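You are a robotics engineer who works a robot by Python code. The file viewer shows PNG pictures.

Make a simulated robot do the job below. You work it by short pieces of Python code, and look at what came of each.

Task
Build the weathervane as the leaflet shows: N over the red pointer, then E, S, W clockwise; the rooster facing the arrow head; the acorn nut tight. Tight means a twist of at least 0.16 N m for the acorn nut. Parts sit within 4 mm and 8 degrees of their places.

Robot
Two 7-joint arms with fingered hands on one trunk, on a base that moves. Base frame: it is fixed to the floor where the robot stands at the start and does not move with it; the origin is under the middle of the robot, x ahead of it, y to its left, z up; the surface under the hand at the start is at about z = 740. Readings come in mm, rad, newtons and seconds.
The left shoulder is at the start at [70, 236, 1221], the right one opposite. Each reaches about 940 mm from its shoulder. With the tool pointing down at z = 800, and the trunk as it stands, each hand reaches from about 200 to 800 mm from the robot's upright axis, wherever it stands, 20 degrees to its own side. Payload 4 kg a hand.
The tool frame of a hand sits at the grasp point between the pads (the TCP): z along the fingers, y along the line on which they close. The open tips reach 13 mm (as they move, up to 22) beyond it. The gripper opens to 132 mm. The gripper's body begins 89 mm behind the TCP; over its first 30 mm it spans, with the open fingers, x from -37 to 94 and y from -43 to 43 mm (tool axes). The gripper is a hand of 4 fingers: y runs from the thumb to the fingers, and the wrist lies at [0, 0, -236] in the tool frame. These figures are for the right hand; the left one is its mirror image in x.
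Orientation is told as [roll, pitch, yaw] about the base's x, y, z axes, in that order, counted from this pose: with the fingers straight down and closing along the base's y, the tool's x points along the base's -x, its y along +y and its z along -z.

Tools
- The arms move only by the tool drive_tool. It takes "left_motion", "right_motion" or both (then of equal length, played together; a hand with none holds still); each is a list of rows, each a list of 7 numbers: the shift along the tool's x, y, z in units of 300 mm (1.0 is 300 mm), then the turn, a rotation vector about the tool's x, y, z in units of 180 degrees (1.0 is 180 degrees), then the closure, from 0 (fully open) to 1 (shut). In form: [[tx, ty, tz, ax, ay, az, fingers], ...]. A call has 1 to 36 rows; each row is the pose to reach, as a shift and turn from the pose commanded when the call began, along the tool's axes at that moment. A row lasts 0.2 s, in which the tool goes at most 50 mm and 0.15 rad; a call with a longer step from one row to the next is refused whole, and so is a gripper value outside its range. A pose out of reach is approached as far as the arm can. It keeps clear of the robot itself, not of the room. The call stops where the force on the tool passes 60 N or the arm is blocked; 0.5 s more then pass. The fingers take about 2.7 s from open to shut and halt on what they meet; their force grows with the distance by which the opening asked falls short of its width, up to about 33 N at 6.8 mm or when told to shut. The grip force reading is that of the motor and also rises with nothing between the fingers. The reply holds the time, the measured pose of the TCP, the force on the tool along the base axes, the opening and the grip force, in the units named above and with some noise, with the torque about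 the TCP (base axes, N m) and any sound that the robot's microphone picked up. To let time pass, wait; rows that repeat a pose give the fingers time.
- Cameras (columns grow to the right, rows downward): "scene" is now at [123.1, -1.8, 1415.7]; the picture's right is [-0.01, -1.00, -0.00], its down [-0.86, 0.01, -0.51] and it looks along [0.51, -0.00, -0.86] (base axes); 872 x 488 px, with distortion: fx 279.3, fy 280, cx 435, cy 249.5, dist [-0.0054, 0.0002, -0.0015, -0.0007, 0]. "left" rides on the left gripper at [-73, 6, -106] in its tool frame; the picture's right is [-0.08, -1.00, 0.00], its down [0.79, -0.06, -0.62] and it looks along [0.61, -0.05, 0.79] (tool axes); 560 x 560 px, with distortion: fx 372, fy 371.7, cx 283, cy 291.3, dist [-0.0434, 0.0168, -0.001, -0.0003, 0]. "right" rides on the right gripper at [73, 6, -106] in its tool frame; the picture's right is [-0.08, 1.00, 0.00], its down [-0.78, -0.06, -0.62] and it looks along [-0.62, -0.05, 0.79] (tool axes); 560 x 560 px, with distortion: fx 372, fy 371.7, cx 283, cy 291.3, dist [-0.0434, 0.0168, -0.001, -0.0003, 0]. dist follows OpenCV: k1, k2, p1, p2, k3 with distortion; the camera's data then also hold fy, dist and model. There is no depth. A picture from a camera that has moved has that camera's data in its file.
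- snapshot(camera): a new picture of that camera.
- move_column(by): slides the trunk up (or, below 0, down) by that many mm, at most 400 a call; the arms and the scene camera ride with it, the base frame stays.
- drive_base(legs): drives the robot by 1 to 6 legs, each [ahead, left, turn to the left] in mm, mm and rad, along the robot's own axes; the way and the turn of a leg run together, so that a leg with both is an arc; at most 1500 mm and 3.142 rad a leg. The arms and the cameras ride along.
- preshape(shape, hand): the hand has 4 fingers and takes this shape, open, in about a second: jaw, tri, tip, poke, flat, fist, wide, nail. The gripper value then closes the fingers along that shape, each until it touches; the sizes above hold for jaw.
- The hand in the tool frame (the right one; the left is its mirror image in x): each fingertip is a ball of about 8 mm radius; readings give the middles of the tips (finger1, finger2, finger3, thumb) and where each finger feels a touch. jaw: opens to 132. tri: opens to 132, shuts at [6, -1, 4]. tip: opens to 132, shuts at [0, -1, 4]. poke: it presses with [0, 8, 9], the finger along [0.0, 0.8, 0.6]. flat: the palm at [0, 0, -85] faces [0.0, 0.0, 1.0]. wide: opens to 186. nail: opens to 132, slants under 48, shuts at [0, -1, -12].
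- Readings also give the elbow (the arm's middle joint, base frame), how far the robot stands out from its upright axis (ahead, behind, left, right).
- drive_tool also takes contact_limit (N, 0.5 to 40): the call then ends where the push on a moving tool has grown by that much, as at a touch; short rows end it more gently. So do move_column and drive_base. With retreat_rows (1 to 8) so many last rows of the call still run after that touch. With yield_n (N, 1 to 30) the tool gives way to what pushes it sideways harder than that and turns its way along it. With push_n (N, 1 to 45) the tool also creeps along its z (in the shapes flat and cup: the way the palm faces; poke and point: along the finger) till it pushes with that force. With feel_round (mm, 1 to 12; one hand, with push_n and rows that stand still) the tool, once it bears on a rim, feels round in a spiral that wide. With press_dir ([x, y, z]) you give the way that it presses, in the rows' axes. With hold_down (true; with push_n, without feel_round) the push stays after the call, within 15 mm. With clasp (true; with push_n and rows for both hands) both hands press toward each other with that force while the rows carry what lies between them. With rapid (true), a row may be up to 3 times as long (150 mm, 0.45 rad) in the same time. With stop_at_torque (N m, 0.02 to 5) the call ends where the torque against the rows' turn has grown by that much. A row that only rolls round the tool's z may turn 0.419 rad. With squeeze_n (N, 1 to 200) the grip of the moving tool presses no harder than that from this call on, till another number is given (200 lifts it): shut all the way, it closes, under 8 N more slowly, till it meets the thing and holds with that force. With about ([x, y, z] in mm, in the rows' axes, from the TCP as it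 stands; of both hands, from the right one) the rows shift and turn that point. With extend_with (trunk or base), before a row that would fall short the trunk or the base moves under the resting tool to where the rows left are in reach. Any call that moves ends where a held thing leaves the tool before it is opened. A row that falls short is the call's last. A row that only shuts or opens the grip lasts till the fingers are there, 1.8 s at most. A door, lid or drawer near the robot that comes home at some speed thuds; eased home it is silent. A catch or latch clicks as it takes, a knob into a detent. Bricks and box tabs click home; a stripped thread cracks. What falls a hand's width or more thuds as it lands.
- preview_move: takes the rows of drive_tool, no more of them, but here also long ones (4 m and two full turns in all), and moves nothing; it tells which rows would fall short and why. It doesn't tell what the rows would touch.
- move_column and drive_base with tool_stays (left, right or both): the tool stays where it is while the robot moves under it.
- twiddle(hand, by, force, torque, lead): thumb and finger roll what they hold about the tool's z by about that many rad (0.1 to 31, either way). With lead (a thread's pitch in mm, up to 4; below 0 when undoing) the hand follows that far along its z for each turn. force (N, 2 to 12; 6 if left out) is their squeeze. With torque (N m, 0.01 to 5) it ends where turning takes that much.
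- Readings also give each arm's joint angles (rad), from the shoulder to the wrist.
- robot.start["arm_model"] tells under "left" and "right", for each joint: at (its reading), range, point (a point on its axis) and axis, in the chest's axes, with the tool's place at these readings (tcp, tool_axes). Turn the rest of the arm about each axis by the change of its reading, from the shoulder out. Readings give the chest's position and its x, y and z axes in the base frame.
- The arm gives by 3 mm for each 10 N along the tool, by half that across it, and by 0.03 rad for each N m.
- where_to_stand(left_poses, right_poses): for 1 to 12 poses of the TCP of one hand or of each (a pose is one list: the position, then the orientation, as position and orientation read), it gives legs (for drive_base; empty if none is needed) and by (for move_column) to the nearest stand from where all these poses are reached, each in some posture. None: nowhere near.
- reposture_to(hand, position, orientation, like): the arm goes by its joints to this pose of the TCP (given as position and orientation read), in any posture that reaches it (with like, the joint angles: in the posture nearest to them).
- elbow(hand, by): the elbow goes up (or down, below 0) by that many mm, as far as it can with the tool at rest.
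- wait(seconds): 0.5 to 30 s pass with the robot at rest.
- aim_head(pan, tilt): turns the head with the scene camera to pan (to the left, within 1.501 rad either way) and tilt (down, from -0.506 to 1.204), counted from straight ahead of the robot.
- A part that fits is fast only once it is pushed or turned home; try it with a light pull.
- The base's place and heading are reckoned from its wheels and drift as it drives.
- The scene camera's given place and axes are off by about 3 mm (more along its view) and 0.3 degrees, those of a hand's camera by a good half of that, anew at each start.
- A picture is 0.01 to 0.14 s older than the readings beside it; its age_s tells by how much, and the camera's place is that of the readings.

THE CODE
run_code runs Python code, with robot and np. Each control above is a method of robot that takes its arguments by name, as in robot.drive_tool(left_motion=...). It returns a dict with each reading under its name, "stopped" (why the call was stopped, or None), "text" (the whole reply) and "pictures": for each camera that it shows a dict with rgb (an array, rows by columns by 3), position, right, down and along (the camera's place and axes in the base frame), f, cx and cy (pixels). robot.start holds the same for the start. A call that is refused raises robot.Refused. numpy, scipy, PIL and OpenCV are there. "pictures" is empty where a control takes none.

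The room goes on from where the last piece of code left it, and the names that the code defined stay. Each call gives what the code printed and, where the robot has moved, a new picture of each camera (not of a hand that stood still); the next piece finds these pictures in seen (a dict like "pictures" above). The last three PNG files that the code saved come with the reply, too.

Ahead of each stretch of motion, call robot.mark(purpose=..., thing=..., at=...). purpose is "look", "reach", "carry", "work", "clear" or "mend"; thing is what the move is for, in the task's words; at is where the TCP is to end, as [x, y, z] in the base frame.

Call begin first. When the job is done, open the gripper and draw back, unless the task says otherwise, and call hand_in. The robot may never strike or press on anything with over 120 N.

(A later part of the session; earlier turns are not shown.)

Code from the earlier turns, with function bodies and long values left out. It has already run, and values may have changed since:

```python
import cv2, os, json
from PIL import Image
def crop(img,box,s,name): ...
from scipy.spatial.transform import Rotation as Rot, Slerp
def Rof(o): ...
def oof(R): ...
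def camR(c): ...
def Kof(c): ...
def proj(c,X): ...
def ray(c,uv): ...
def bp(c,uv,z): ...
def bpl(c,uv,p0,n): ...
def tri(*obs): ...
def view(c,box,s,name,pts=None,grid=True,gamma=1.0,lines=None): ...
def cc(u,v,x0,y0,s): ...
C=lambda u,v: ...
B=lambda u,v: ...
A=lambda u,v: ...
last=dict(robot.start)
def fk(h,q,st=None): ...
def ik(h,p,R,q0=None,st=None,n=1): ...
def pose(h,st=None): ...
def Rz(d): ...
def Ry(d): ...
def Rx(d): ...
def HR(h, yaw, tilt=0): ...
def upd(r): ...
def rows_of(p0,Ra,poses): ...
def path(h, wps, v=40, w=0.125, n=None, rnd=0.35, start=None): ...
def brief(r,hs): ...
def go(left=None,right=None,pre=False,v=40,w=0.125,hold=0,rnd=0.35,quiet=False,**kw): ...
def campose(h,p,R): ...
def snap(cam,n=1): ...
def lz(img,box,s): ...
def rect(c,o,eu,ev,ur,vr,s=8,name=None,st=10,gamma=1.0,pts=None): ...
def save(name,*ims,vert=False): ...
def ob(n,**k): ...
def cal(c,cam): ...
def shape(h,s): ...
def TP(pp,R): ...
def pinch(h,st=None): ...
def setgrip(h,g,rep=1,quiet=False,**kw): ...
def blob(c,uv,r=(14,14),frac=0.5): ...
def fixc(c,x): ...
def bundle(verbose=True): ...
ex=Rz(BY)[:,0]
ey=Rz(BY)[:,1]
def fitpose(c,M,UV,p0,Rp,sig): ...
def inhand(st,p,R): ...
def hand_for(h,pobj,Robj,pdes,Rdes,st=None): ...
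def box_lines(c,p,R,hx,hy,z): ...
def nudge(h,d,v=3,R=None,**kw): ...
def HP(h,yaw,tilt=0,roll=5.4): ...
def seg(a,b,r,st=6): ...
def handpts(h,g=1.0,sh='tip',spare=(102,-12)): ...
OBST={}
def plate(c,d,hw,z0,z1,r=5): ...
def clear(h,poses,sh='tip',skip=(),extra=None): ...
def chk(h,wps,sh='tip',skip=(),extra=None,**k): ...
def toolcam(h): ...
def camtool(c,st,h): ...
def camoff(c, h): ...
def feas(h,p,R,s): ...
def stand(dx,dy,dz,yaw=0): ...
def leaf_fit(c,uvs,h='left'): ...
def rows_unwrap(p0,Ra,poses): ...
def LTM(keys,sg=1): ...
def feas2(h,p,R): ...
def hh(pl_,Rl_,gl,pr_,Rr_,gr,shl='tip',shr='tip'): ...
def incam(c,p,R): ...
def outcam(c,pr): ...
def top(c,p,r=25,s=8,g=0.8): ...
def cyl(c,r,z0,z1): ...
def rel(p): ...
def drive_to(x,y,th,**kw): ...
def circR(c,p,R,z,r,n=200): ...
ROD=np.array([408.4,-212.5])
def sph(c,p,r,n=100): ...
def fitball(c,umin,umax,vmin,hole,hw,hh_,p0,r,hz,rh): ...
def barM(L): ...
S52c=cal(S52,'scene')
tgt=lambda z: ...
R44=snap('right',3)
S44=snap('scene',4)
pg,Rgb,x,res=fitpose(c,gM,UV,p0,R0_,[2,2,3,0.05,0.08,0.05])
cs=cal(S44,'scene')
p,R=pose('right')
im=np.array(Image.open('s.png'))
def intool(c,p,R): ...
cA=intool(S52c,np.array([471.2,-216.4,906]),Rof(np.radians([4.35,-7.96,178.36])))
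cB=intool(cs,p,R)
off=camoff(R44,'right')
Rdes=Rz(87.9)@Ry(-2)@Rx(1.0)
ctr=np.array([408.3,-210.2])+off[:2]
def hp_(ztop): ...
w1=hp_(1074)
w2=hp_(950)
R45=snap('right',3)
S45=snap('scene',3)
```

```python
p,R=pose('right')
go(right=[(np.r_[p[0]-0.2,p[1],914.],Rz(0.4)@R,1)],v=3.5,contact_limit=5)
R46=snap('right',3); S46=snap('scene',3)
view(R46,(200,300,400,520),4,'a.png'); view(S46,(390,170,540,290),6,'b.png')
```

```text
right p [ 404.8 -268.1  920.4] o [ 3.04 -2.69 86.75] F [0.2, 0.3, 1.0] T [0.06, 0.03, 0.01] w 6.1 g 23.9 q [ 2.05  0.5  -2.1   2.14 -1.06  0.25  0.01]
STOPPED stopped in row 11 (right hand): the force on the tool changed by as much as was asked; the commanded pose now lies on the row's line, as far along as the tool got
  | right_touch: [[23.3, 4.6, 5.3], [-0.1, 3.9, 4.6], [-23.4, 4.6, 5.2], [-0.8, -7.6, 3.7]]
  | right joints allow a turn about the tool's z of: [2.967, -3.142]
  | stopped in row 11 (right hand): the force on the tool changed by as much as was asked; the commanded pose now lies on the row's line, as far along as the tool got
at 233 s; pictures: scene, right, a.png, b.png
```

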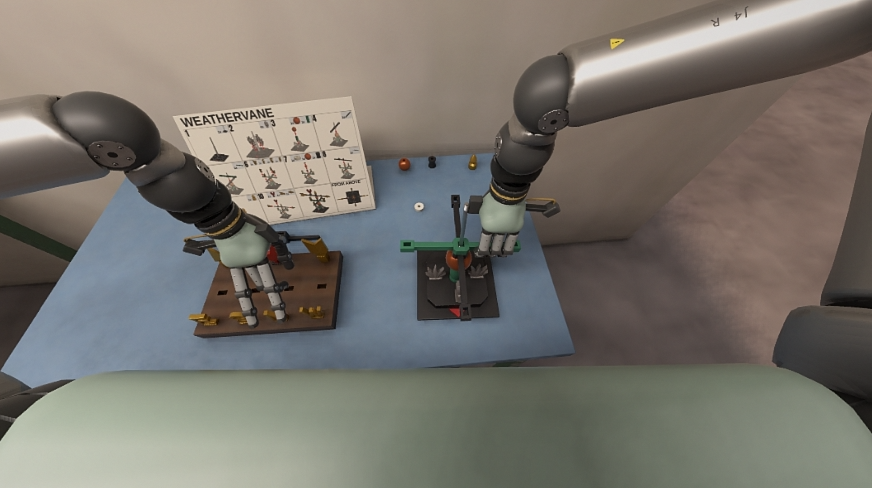

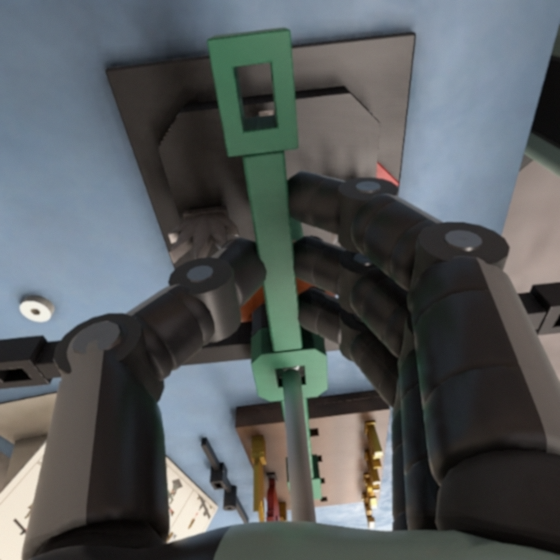

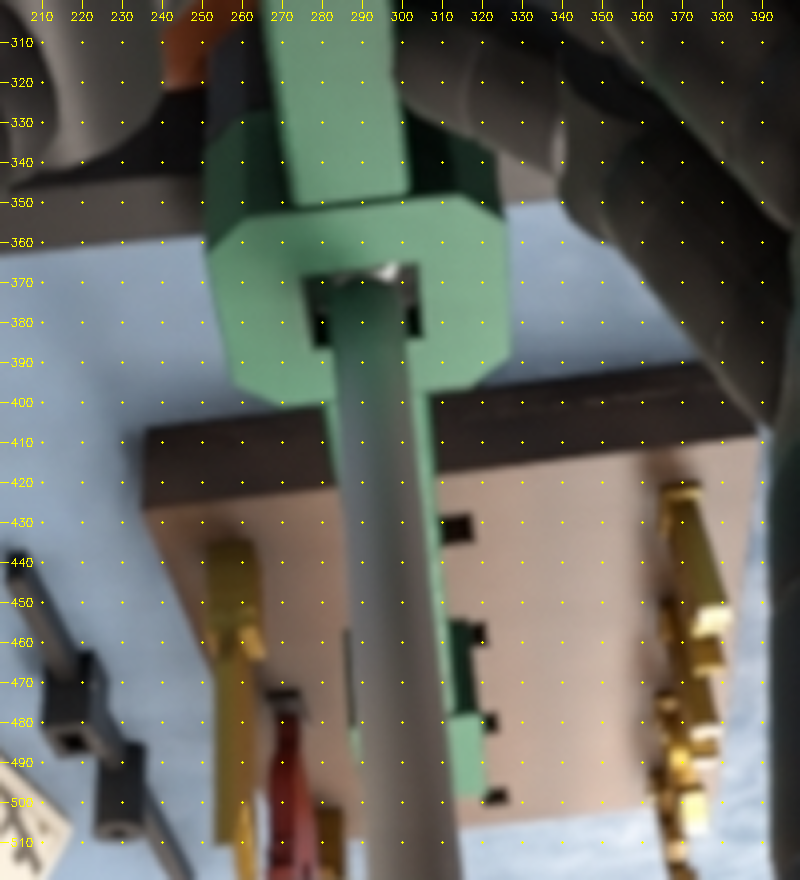

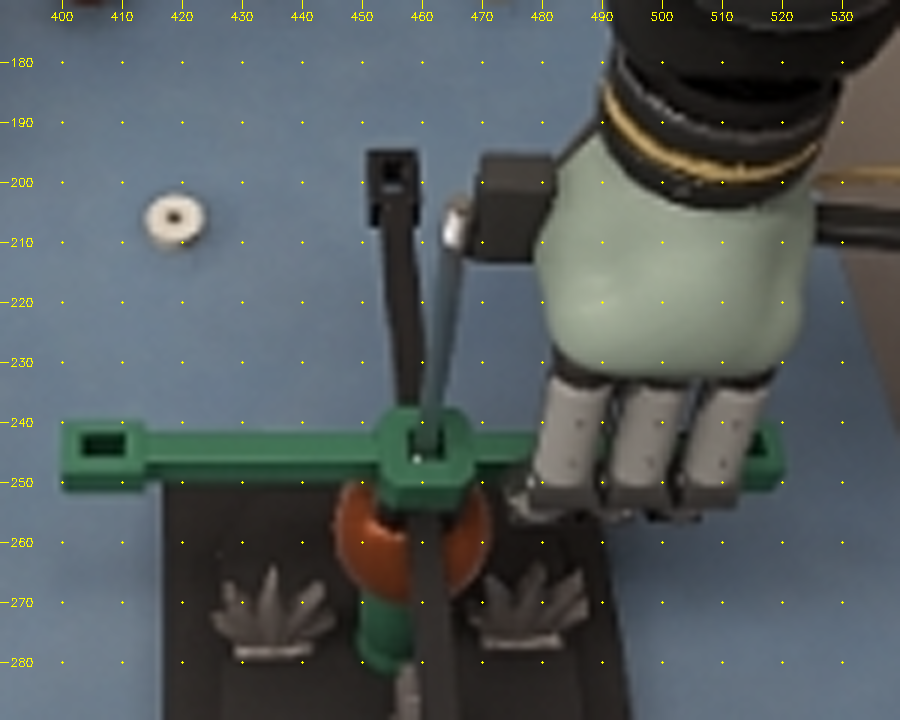

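```python
OBST.pop('gbar'); OBST['barG']=np.array([np.r_[ROD[:2]+ey[:2]*s,915,10] for s in np.arange(-120,121,5)])
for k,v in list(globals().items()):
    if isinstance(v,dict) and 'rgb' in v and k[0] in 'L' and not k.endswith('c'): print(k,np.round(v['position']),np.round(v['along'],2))
L40=snap('left',3)
ims=[]
for nm,cam in (('L0','left'),('L2','left'),('L31','left')):
    cc=cal(globals()[nm],cam)
    xf=336.4 if cc['position'][0]>332 else 328.4
    ims.append(rect(cc,[xf,0,0],[0,-1,0],[0,0,1],(-395,-90),(760,835),s=4))
cc=cal(S46,'scene'); ims.append(rect(cc,[328.4,0,0],[0,-1,0],[0,0,1],(-395,-90),(760,835),s=4))
save('a.png',*ims,vert=True)
```

```text
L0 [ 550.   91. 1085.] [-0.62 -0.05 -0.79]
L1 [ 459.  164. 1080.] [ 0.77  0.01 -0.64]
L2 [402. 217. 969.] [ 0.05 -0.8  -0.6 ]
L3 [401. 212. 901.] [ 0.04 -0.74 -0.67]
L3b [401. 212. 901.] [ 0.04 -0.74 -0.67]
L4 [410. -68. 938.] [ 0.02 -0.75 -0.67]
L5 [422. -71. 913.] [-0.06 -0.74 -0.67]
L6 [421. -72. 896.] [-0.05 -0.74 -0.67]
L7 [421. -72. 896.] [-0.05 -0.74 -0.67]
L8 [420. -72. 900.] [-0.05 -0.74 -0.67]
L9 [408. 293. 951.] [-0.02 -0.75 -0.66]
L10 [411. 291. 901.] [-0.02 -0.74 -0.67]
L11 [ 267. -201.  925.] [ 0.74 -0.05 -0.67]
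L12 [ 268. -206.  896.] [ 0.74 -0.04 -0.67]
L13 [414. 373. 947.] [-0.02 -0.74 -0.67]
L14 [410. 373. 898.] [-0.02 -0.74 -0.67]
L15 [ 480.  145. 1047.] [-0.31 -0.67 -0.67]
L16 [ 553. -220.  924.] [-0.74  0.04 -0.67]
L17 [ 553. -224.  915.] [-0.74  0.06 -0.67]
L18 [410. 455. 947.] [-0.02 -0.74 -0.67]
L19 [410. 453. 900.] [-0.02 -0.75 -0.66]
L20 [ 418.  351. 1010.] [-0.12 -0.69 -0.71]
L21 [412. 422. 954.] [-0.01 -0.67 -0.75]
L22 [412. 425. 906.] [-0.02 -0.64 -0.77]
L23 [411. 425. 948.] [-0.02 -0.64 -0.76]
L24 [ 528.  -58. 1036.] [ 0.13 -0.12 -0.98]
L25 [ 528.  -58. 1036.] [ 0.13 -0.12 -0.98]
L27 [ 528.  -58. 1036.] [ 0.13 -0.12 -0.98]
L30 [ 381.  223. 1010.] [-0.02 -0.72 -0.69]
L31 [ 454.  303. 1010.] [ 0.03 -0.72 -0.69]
at 233 s; pictures: a.png
```

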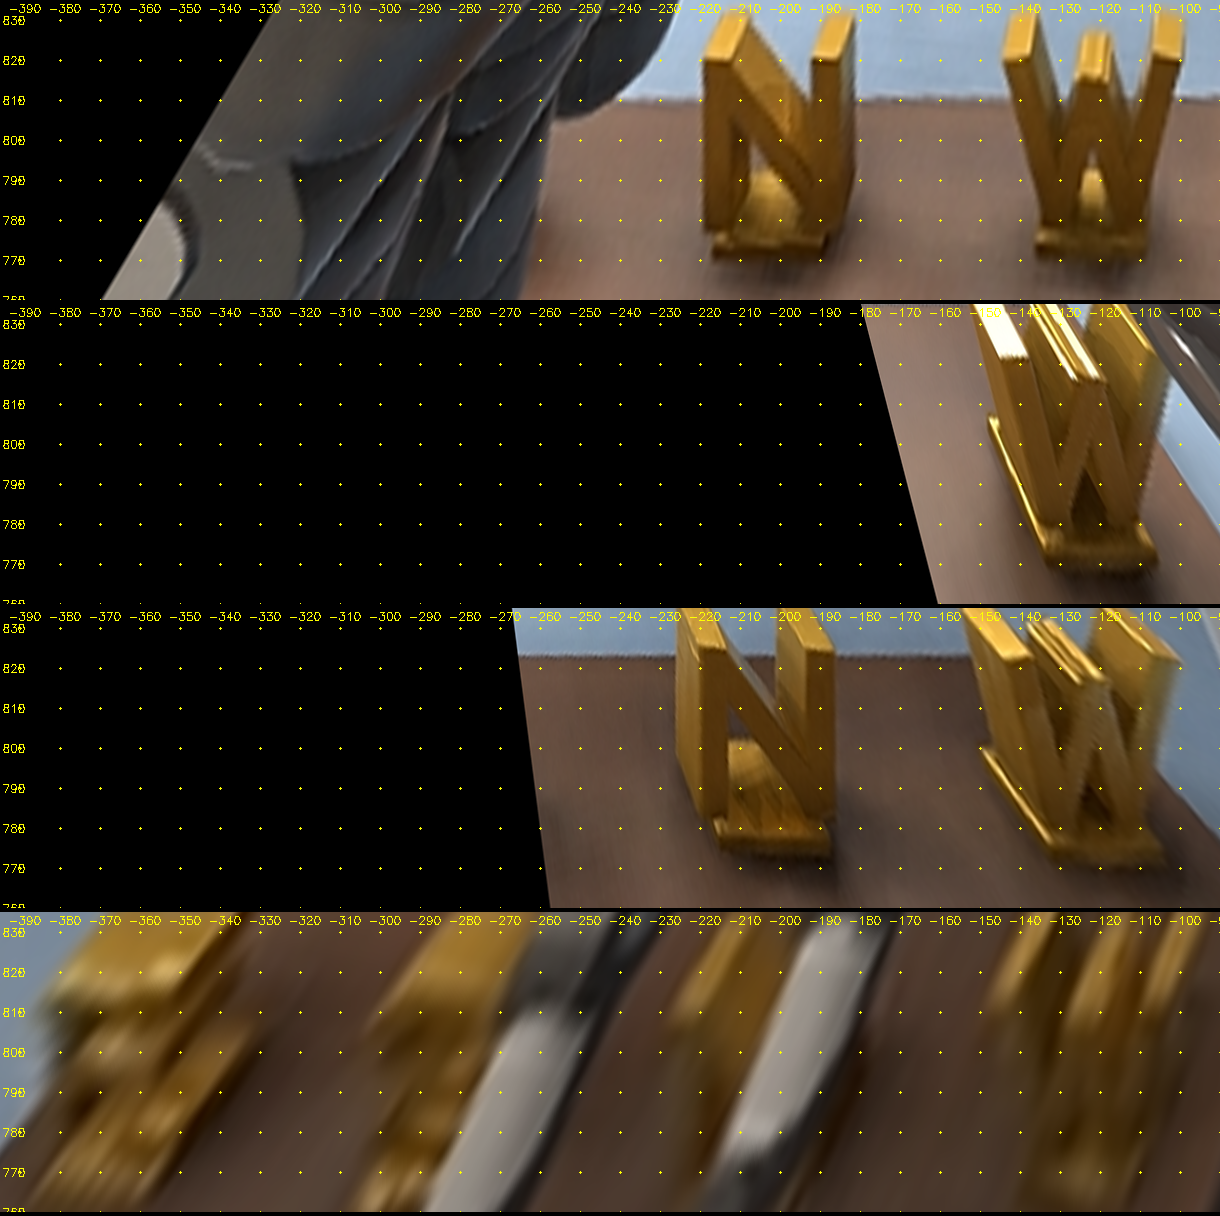

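```python
ims=[]
for nm in ('L18','L19','L21','L13'):
    cc=cal(globals()[nm],'left')
    ims.append(rect(cc,[336.4,0,0],[0,-1,0],[0,0,1],(-395,-170),(760,835),s=4))
save('a.png',*ims,vert=True)
SK={'N':np.r_[ROD-135.5*ex[:2],906.5],'S':np.r_[ROD+135.5*ex[:2],906.5],'E':np.r_[ROD+110*ey[:2],922.7],'W':np.r_[ROD-110*ey[:2],922.7]}
LY={'W':121.8,'N':202,'S':283,'E':363}
for h in('left','right'):
  for k in 'NSEW':
    for y0 in(90,-90):
      out=[]
      for t in(-20,-8,0,8,20,30):
        y1=y0-2+(90 if k in 'NS' else 0)
        a=feas(h,[332.4,LY[k],808],HP(h,y0,t),last); b=feas(h,SK[k]+[0,0,38],HP(h,y1,t),last)
        if a[0]!='X' and b[0]!='X': out.append((t,a,b))
      print(h,k,y0,out)
```

```text
left N 90 [(-20, '0.15(j5)', '0.46(j4)'), (-8, '0.15(j5)', '0.33(j4)'), (0, '0.16(j5)', '0.26(j4)'), (8, '0.21(j5)', '0.20(j4)'), (20, '0.34(j5)', '0.13(j4)'), (30, '0.47(j4)', '0.00(j2)')]
left N -90 [(-20, '0.25(j4)', '0.04(j2)'), (-8, '0.17(j4)', '0.18(j2)'), (0, '0.13(j4)', '0.25(j2)'), (8, '0.10(j4)', '0.31(j2)'), (30, '0.00(j3)', '0.36(j2)')]
left S 90 [(-20, '0.07(j5)', '0.18(j2)'), (-8, '0.06(j5)', '0.34(j2)'), (0, '0.10(j5)', '0.38(j5)'), (8, '0.40(j5)', '0.39(j5)'), (20, '0.43(j5)', '0.38(j5)'), (30, '0.52(j5)', '0.37(j5)')]
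left S -90 [(-20, '0.42(j4)', '0.27(j2)'), (-8, '0.30(j4)', '0.25(j2)'), (0, '0.24(j4)', '0.20(j2)'), (8, '0.15(j5)', '0.11(j2)')]
left E 90 [(-20, '0.00(j5)', '0.31(j5)'), (-8, '0.04(j5)', '0.37(j5)'), (0, '0.29(j5)', '0.39(j5)'), (8, '0.36(j5)', '0.41(j5)'), (20, '0.43(j5)', '0.38(j4)'), (30, '0.44(j5)', '0.35(j4)')]
left E -90 [(-20, '0.63(j5)', '0.00(j7)'), (-8, '0.49(j4)', '0.09(j7)'), (0, '0.41(j4)', '0.15(j7)'), (8, '0.34(j4)', '0.18(j7)'), (20, '0.27(j4)', '0.18(j7)'), (30, '0.00(j5)', '0.12(j2)')]
left W 90 [(0, '0.20(j4)', '0.10(j2)'), (8, '0.21(j4)', '0.25(j2)'), (20, '0.27(j4)', '0.44(j2)'), (30, '0.34(j4)', '0.56(j5)')]
left W -90 [(-20, '0.14(j4)', '0.29(j7)'), (-8, '0.08(j4)', '0.21(j2)'), (0, '0.07(j4)', '0.08(j2)')]
right N 90 [(30, '0.04(j2)', '0.42(j5)')]
right N -90 []
right S 90 []
right S -90 []
right E 90 []
right E -90 []
right W 90 [(20, '0.12(j2)', '0.35(j5)'), (30, '0.28(j2)', '0.40(j5)')]
right W -90 [(-20, '0.05(j2)', '0.16(j7)')]
at 233 s; pictures: a.png
```

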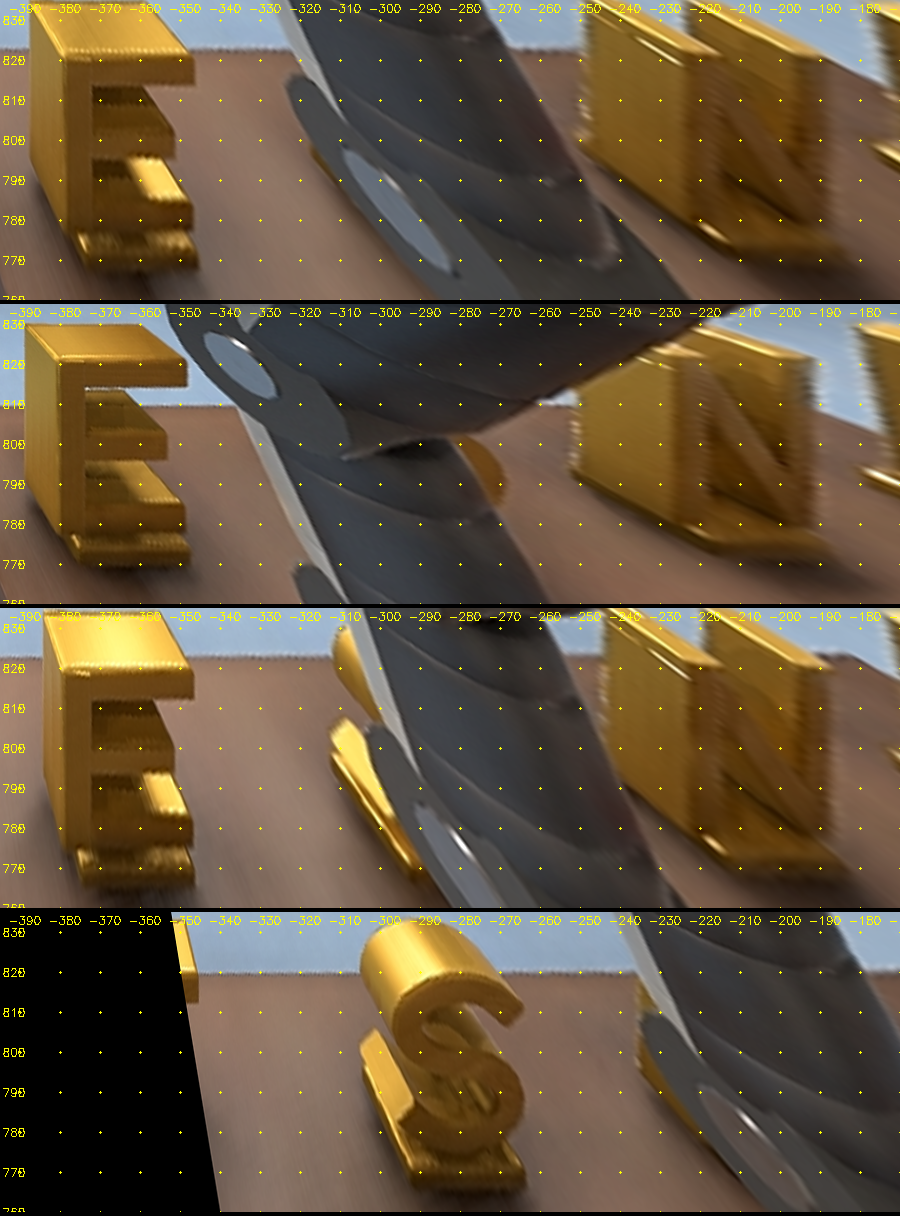

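```python
def vcam(h,p,R,ref):
    c=dict(ref); s=1 if h=='right' else -1
    c['position']=p+R@np.array([73*s,6,-106.])
    for k,v in (('right',[-0.08,1.0*s,0]),('down',[-0.78*s,-0.06,-0.62]),('along',[-0.62*s,-0.05,0.79])):
        v=np.array(v,float); c[k]=R@v/np.linalg.norm(v)
    return c
for P_,y_,t_ in [((600,-420,1000),125,45),((590,-400,1010),128,45),((600,-390,1000),135,48),((610,-370,1010),140,45),((570,-420,1000),120,48)]:
    R_=HP('right',y_,t_); cv_=vcam('right',np.array(P_,float),R_,R46)
    print(P_,y_,t_,feas('right',P_,R_,last),{k:(np.round(proj(cv_,v)[0]).tolist(),round(np.linalg.norm(v-cv_['position']))) for k,v in SK.items()})
    print('   hh',[hh(SK[k]+[0,0,40],HP('left',yy,8),0.8,np.array(P_,float),R_,0.6)[0] for k,yy in(('S',178),('W',88))])
```

```text
(600, -420, 1000) 125 45 X45 {'N': ([379.0, 237.0], 524), 'S': ([191.0, 216.0], 352), 'E': ([253.0, 264.0], 505), 'W': ([386.0, 209.0], 351)}
   hh [np.float64(83.4), np.float64(128.5)]
(590, -400, 1010) 128 45 X43 {'N': ([370.0, 227.0], 508), 'S': ([176.0, 196.0], 333), 'E': ([239.0, 254.0], 485), 'W': ([383.0, 192.0], 337)}
   hh [np.float64(64.2), np.float64(110.3)]
(600, -390, 1000) 135 48 X60 {'N': ([346.0, 225.0], 511), 'S': ([162.0, 191.0], 320), 'E': ([216.0, 249.0], 478), 'W': ([372.0, 196.0], 341)}
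   hh [np.float64(57.5), np.float64(117.6)]
(610, -370, 1010) 140 45 X65 {'N': ([339.0, 234.0], 514), 'S': ([169.0, 184.0], 312), 'E': ([209.0, 254.0], 469), 'W': ([376.0, 198.0], 348)}
   hh [np.float64(58.6), np.float64(115.6)]
(570, -420, 1000) 120 48 X28 {'N': ([388.0, 216.0], 498), 'S': ([176.0, 201.0], 343), 'E': ([255.0, 247.0], 491), 'W': ([382.0, 188.0], 325)}
   hh [np.float64(70.2), np.float64(109.7)]
at 233 s; pictures: none, as the robot has not moved
```

```python
for P_,y_,t_ in [((500,-450,1000),100,45),((520,-440,1000),108,42),((480,-460,1000),100,45),((540,-430,1000),110,40),((520,-440,1020),105,40)]:
    R_=HP('right',y_,t_); cv_=vcam('right',np.array(P_,float),R_,R46)
    print(P_,y_,t_,feas('right',P_,R_,last),{k:(np.round(proj(cv_,v)[0]).tolist(),round(np.linalg.norm(v-cv_['position']))) for k,v in SK.items()})
    print('   hh',[hh(SK[k]+[0,0,40],HP('left',yy,0),0.8,np.array(P_,float),R_,0.6)[0] for k,yy in(('S',178),('W',88))])
```

```text
(500, -450, 1000) 100 45 0.28(j3) {'N': ([429.0, 213.0], 460), 'S': ([183.0, 225.0], 376), 'E': ([293.0, 258.0], 495), 'W': ([362.0, 191.0], 297)}
   hh [np.float64(105.1), np.float64(85.9)]
(520, -440, 1000) 108 42 0.11(j3) {'N': ([408.0, 234.0], 471), 'S': ([172.0, 234.0], 363), 'E': ([274.0, 274.0], 491), 'W': ([363.0, 205.0], 303)}
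   hh [np.float64(88.8), np.float64(85.4)]
(480, -460, 1000) 100 45 0.27(j5) {'N': ([409.0, 217.0], 458), 'S': ([163.0, 230.0], 387), 'E': ([277.0, 261.0], 501), 'W': ([333.0, 198.0], 298)}
   hh [np.float64(113.8), np.float64(96.3)]
(540, -430, 1000) 110 40 0.05(j3) {'N': ([418.0, 243.0], 478), 'S': ([188.0, 238.0], 355), 'E': ([282.0, 282.0], 489), 'W': ([385.0, 210.0], 308)}
   hh [np.float64(78.1), np.float64(81.3)]
(520, -440, 1020) 105 40 0.16(j3) {'N': ([421.0, 224.0], 474), 'S': ([185.0, 223.0], 373), 'E': ([287.0, 267.0], 496), 'W': ([370.0, 186.0], 310)}
   hh [np.float64(96.9), np.float64(74.5)]
at 233 s; pictures: none, as the robot has not moved
```

```python
robot.mark(purpose='clear',thing='green arm',at=[495,-450,1005])
setgrip('right',0.78,1,quiet=True)
p,R=pose('right')
RP=HP('right',100,44)
wr=[(p+[0,-7,36],R,0.78),(np.array([440,-350,990.]),HP('right',92,18,4),0.72),(np.array([495,-450,1005.]),RP,0.65)]
RN=HP('left',90,14)
wl=[(TP([345,190,875],RN),RN,0.8),(TP([332.4,202,845],RN),RN,0.8)]
chk('right',wr,'jaw',skip=('barG','rod')); chk('left',wl,'tip')
robot.mark(purpose='reach',thing='letter N',at=[float(v) for v in wl[-1][0]])
go(left=wl,right=wr,v=35,w=0.11)
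L41=snap('left',3); c=cal(L41,'left')
view(L41,(200,100,400,330),4,'a.png',pts=proj(c,[[332.4,219,820],[332.4,185,820],[332.4,202,799],[332.4,216,770]]))
```

```text
clear {'barB': (21, 0)}
clear {'N': (20, 11)}
left p [332.6 203.  850.6] o [ 5.61 13.75 90.13] F [-0.8, 0.4, -0.3] T [0.01, -0.02, -0.01] w 27.1 g 0.2 q [ 2.02  1.55 -2.25  2.24 -1.29  0.1  -0.84]
right p [ 497.3 -451.2 1004.4] o [  5.56 -44.12  99.75] F [0.9, 0.2, 0.7] T [-0.03, -0.01, 0.02] w 44.7 g 0.1 q [ 2.05  0.88 -2.29  1.39 -1.15  1.12 -1.29]
  | left joints allow a turn about the tool's z of: [2.094, -3.84]
  | right joints allow a turn about the tool's z of: [4.363, -1.92]
at 238 s; pictures: scene, right, left, a.png
```

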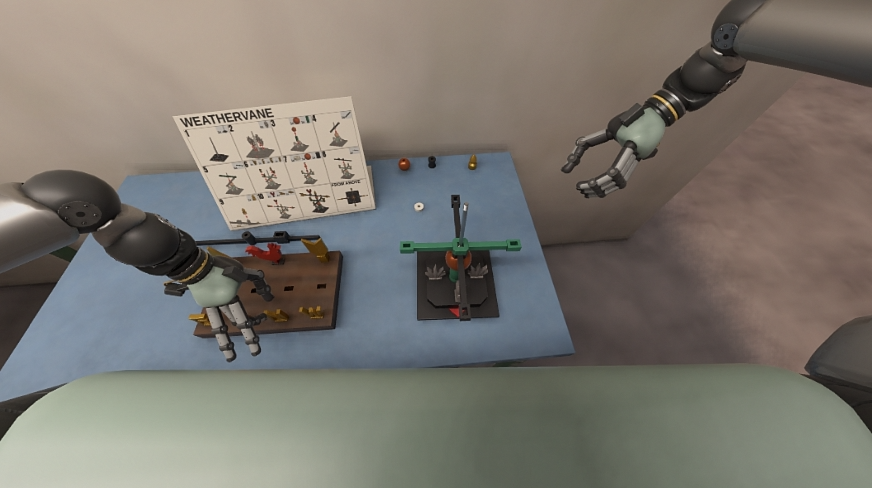

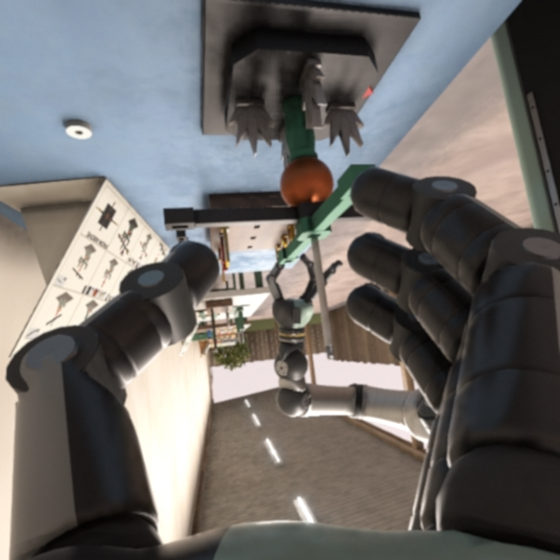

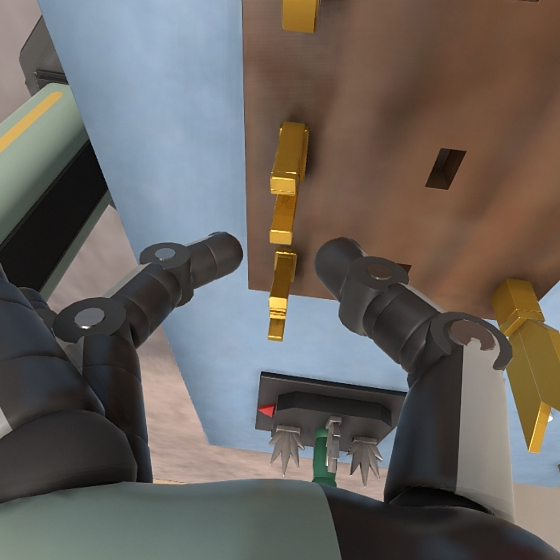

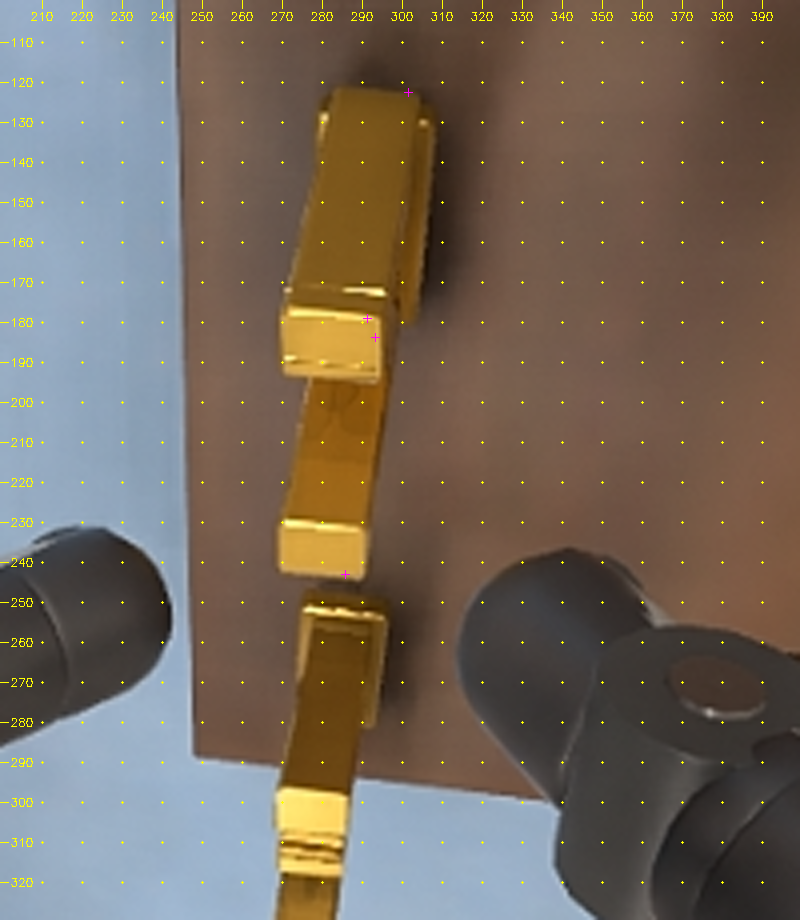

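```python
off=camoff(L41,'left'); print('off',off)
# letter frame: x along width (pointing away from the camera = -Y in the rack), y = +X in rack, z up, origin at shoulder bottom centre
RL=Rz(-90)
NM=np.array([[-17,-4,50],[-17,4,50],[17,-4,50],[17,4,50],[-17,-4,7],[-17,4,7]],float)
UV=[(270.5,176.5),(295.5,178),(269,243),(290.7,244.3),(283,121),(304.5,122.5)]
pN,RNb,x,res=fitpose(c,NM,UV,np.array([331,202,770.]),RL,[5,5,1.0,0.02,0.02,0.03]); print(pN,np.degrees(Rot.from_matrix(RNb).as_euler('xyz')),np.round(res,1))
for uv in UV[:4]: print(bp(c,uv,820))
for uv in UV[4:]: print(bp(c,uv,777))
print([bp(c,uv,776) for uv in [(279,128),(308,130),(304,180)]])
print(last['left_fingertips'])
```

```text
off [-0.01 -0.07 -0.01]
[329.48 204.01 773.09] [ -0.22  -0.49 -89.  ] [[ 1.8 -0.3]
 [-1.8  0.3]
 [ 1.9 -0.4]
 [-1.8  0.3]
 [ 1.7 -0.2]
 [-1.9  0. ]]
[324.36 219.08 820.  ]
[333.9  219.71 820.  ]
[324.75 183.8  820.  ]
[334.62 184.64 820.  ]
[324.18 219.31 777.  ]
[333.97 219.75 777.  ]
[array([322.43, 215.24, 776.  ]), array([335.91, 215.86, 776.  ]), array([336.77, 188.65, 776.  ])]
[[-23.4, 103.5, -12.3], [0.2, 21.3, 4.9], [24.0, 96.3, -5.6], [0.7, -21.7, 3.8]]
at 238 s; pictures: none, as the robot has not moved
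```

```python
RN=HP('left',90.7,14)
tp=TP([329.3,203,800.5],RN)
robot.mark(purpose='reach',thing='letter N',at=[float(v) for v in tp])
go(left=[(tp+[0,0,22],RN,0.8),(tp,RN,0.82)],v=18)
L42=snap('left',3); c=cal(L42,'left')
print(pinch('left'),camoff(L42,'left'))
view(L42,(200,130,380,370),4,'a.png',pts=proj(c,[[324.4,219.4,820],[334.2,219.4,820],[324.6,184,820],[334.4,184,820],[324.4,219.4,777],[334.2,219.4,777]]))
```

```text
left p [327.7 204.6 804.6] o [ 5.21 14.32 90.53] F [-0.4, -0.1, -0.3] T [0.02, 0.01, 0.01] w 24.3 g 0.0 q [ 1.9   1.52 -2.31  2.19 -1.13  0.03 -0.9 ]
  | left joints allow a turn about the tool's z of: [2.094, -3.84]
[327.46 203.02 801.04] [-1.34  0.31  0.65]
at 239 s; pictures: scene, left, a.png
```

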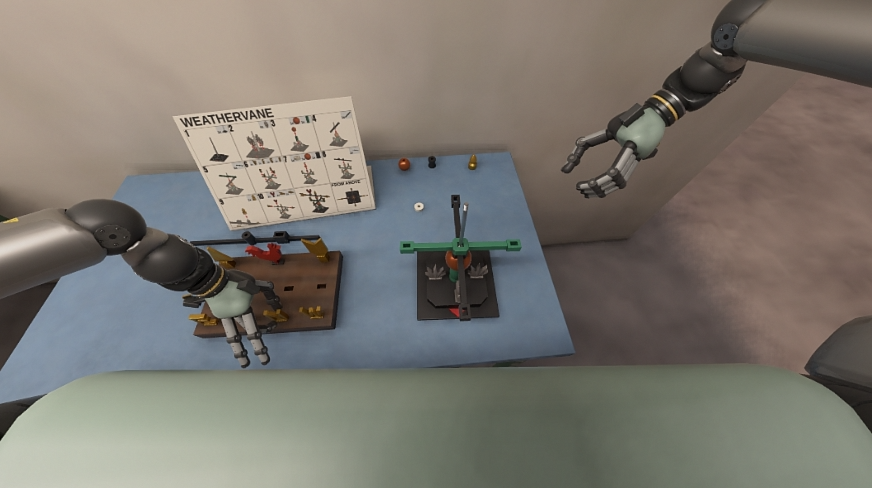

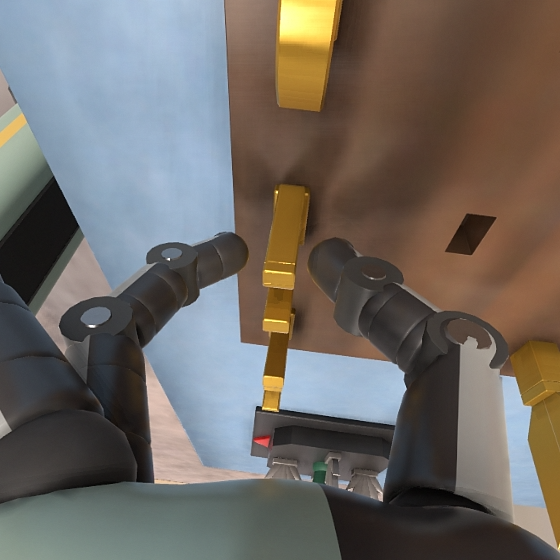

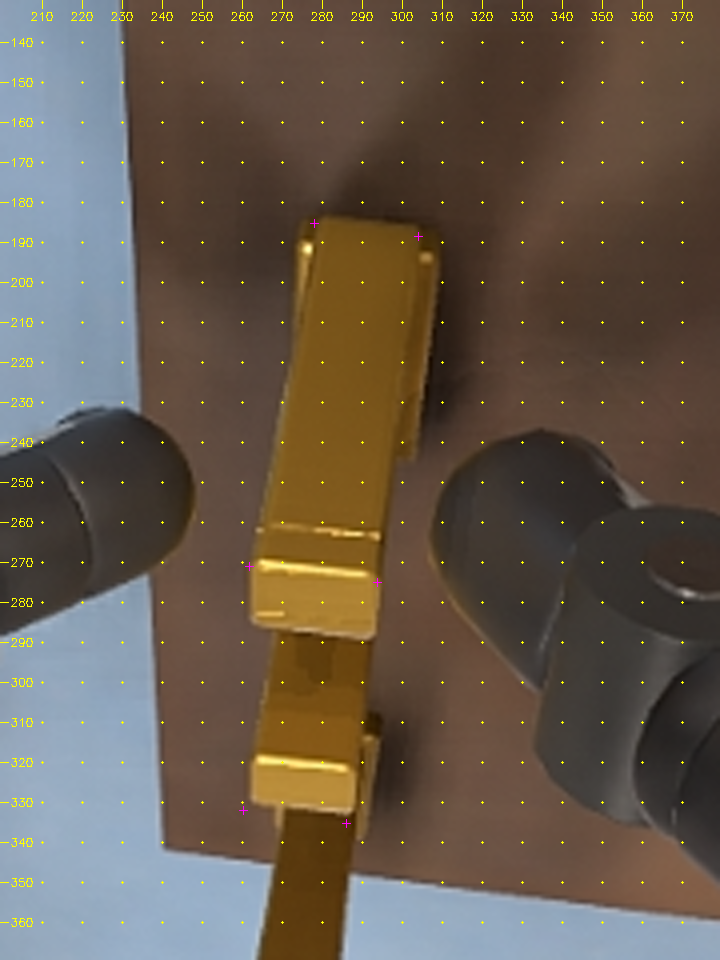

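```python
setgrip('left',1.0,3,squeeze_n=14)
L43=snap('left',3); c=cal(L43,'left')
print(pinch('left'),camoff(L43,'left'))
view(L43,(220,160,340,360),5,'a.png')
```

```text
left p [329.  203.7 803.9] o [ 5.1  14.27 90.47] F [0.1, -0.8, 0.5] T [-0.02, -0.01, -0.04] w 6.9 g 13.9 q [ 1.9   1.52 -2.31  2.19 -1.13  0.03 -0.9 ]
  | left_touch: [-, [-0.1, 4.8, 4.4], -, [0.0, -5.5, 4.5]]
  | left joints allow a turn about the tool's z of: [2.094, -3.84]
[[-22.9, 91.8, -2.8], [0.0, 10.6, 5.1], [23.3, 91.9, -4.2], [-0.1, -12.1, 3.2]]
[329.39 202.72 799.82] [-0.45  0.22  0.75]
at 241 s; pictures: scene, left, a.png
```

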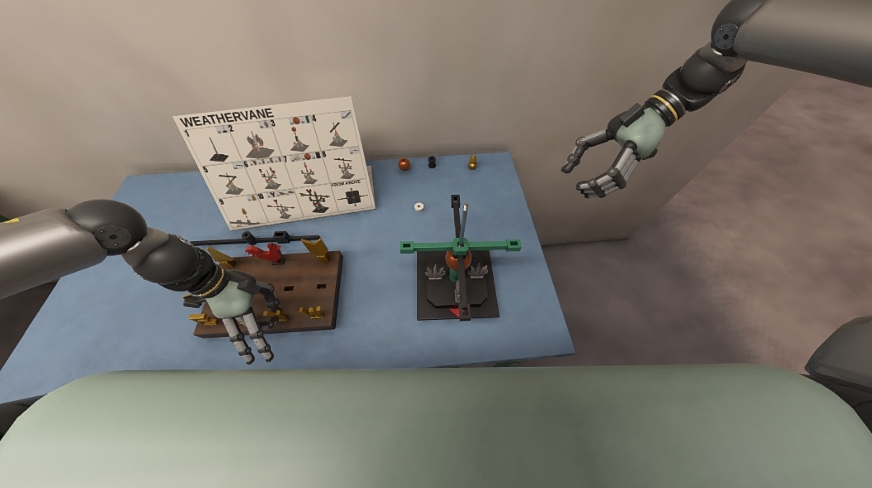

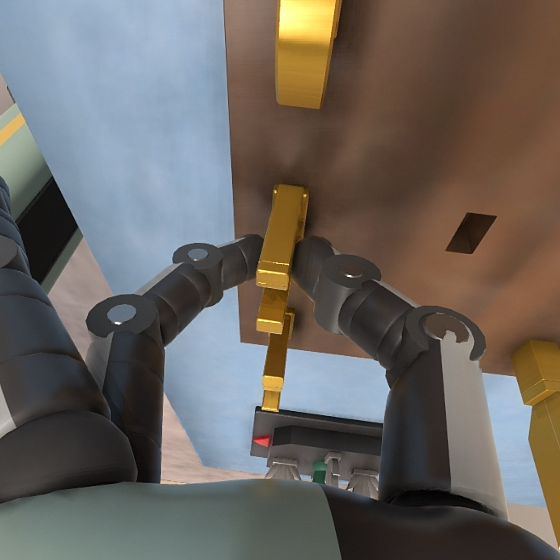

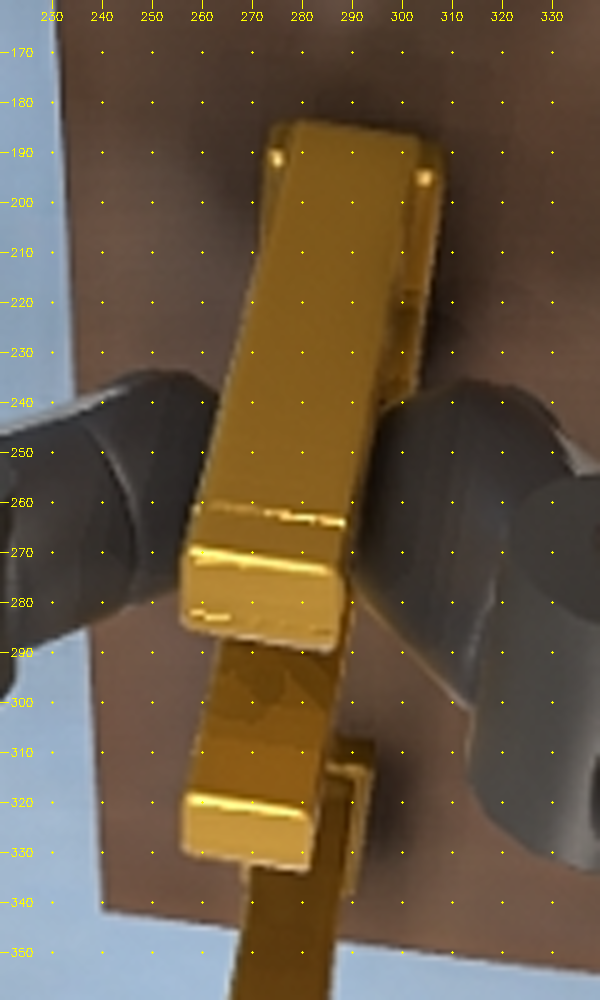

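```python
NM=np.array([[-17.5,-4.85,50],[-17.5,4.85,50],[17.5,-4.85,50],[17.5,4.85,50],[-17.5,-4.85,7],[-17.5,4.85,7]],float)
UV=[(256.5,269.5),(288.5,273),(255.8,330),(281.5,334),(278,183.5),(304,187)]
pN,RNb,x,res=fitpose(c,NM,UV,np.array([329.3,202,770.]),Rz(-89.3),[3,3,1.0,0.05,0.03,0.03]); print(pN,np.degrees(Rot.from_matrix(RNb).as_euler('xyz')),np.round(res,1))
off=camoff(L43,'left'); nin=incam(c,pN,RNb)
SKr={k:v+np.array([0,2.2,0]) for k,v in SK.items()}
pd,Rd=hand_for('left',pN+off,RNb,SKr['N']+[0,0,28],Rz(-2.2))
print(pd,np.degrees(oof(Rd)))
p,R=pose('left')
wl=[(p+[0,0,22],R,1),(p+[0,-3,75],R,1),(np.array([320,60,950.]),HP('left',115,14,6),1),(np.array([285,-130,pd[2]+14]),HP('left',162,14,7),1),(pd,Rd,1)]
OBST.pop('N',None)
chk('left',wl,'tip')
go(left=wl,v=30,w=0.1,pre=True)
```

```text
[329.79 202.16 769.76] [  1.99  -0.01 -89.87] [[ 0.1 -0.7]
 [-0.1  0.6]
 [ 0.2  0.1]
 [-0.   0.1]
 [ 0.  -0.1]
 [-0.2  0. ]]
[ 271.7  -204.94  967.88] [  7.15  14.24 178.64]
clear {}
21 rows: left hand would fall short: row 7, 8, 9, 10, 11, 12, 13, 14, 15, 16, 17, 18, 19, 20, 21 (row 7: joint 4 at its end (1 is at the shoulder); short by 9.0 mm and 0.017 rad; another posture of the arm reaches the last pose; with extend_with the robot looks for a place from which the rows are in reach)
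left fingertips at the last pose, as now bent (base frame): [[244.0, -294.0, 975.0], [273.0, -215.0, 963.0], [288.0, -296.0, 987.0], [273.0, -193.0, 962.0]]
at 241 s; pictures: scene
```

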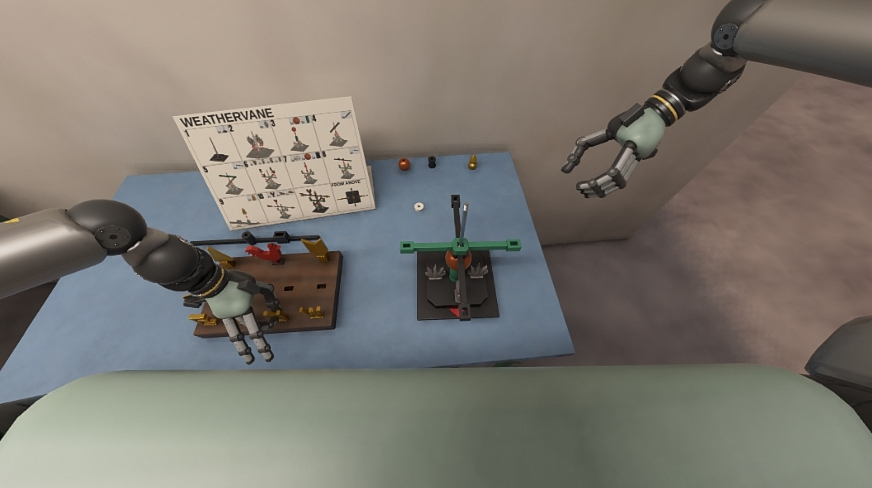

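```python
wl=[(p+[0,0,24],R,1),(p+[14,-6,72],R,1),(np.array([385,90,930.]),HP('left',105,10,6),1),(np.array([365,-50,985.]),HP('left',135,8,6),1),(np.array([305,-165,985.]),HP('left',168,12,7),1),(pd,Rd,1)]
chk('left',wl,'tip')
r=go(left=wl,v=30,w=0.1,pre=True)
for w_ in wl: print(feas('left',w_[0],w_[1],last))
```

```text
clear {}
22 rows: every row is in reach
left fingertips at the last pose, as now bent (base frame): [[244.0, -294.0, 975.0], [273.0, -215.0, 963.0], [288.0, -296.0, 987.0], [273.0, -193.0, 962.0]]
0.23(j5)
0.11(j5)
0.20(j4)
0.10(j4)
0.06(j4)
0.11(j4)
at 241 s; pictures: scene
```

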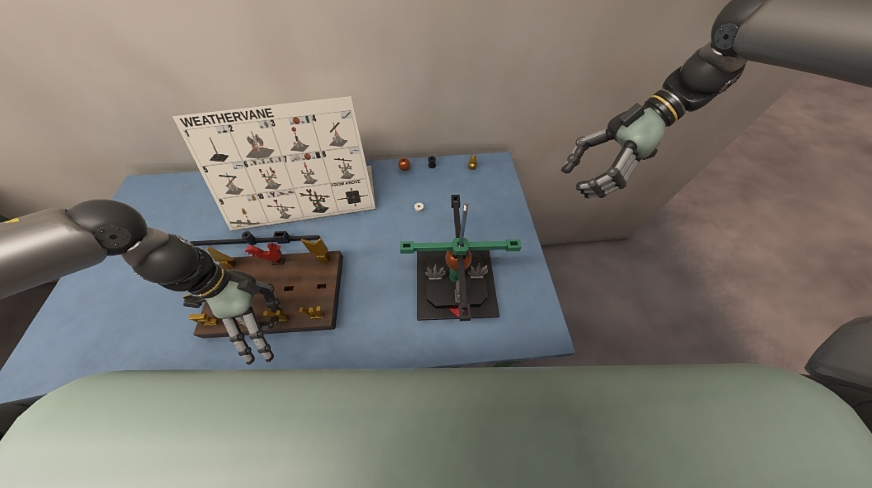

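```python
robot.mark(purpose='carry',thing='letter N',at=[float(v) for v in pd])
go(left=wl,v=28,w=0.1)
robot.mark(purpose='reach',thing='black spacer',at=[497,-451,1004])
shape('right','tip')
L44=snap('left',3); R47=snap('right',3); c=cal(L44,'left')
q=outcam(c,nin)
view(L44,(220,90,360,360),4,'a.png',pts=proj(c,q[0]+NM@q[1].T))
view(R47,(380,170,490,290),7,'b.png')
print(last['left_fingertips'])
```

```text
left p [ 274.  -204.7  964.3] o [  7.05  14.38 178.59] F [0.1, 0.2, -0.5] T [0.01, -0.03, -0.01] w 6.8 g 14.1 q [ 2.1  -0.07 -1.66  2.41 -1.23  0.01  2.52]
  | left_touch: [-, [-0.5, 4.6, 3.5], -, [-0.1, -5.4, 4.2]]
  | left joints allow a turn about the tool's z of: [5.585, -0.524]
[[23.9, 95.7, -6.7], [-0.3, 73.5, 6.2], [-21.6, 99.3, -9.1], [-0.1, -73.9, 5.5]] 131.8
[[-23.2, 77.3, 4.5], [0.0, 10.6, 5.1], [23.4, 77.9, 3.5], [-0.1, -12.1, 3.2]]
at 246 s; pictures: scene, right, left, a.png, b.png
```

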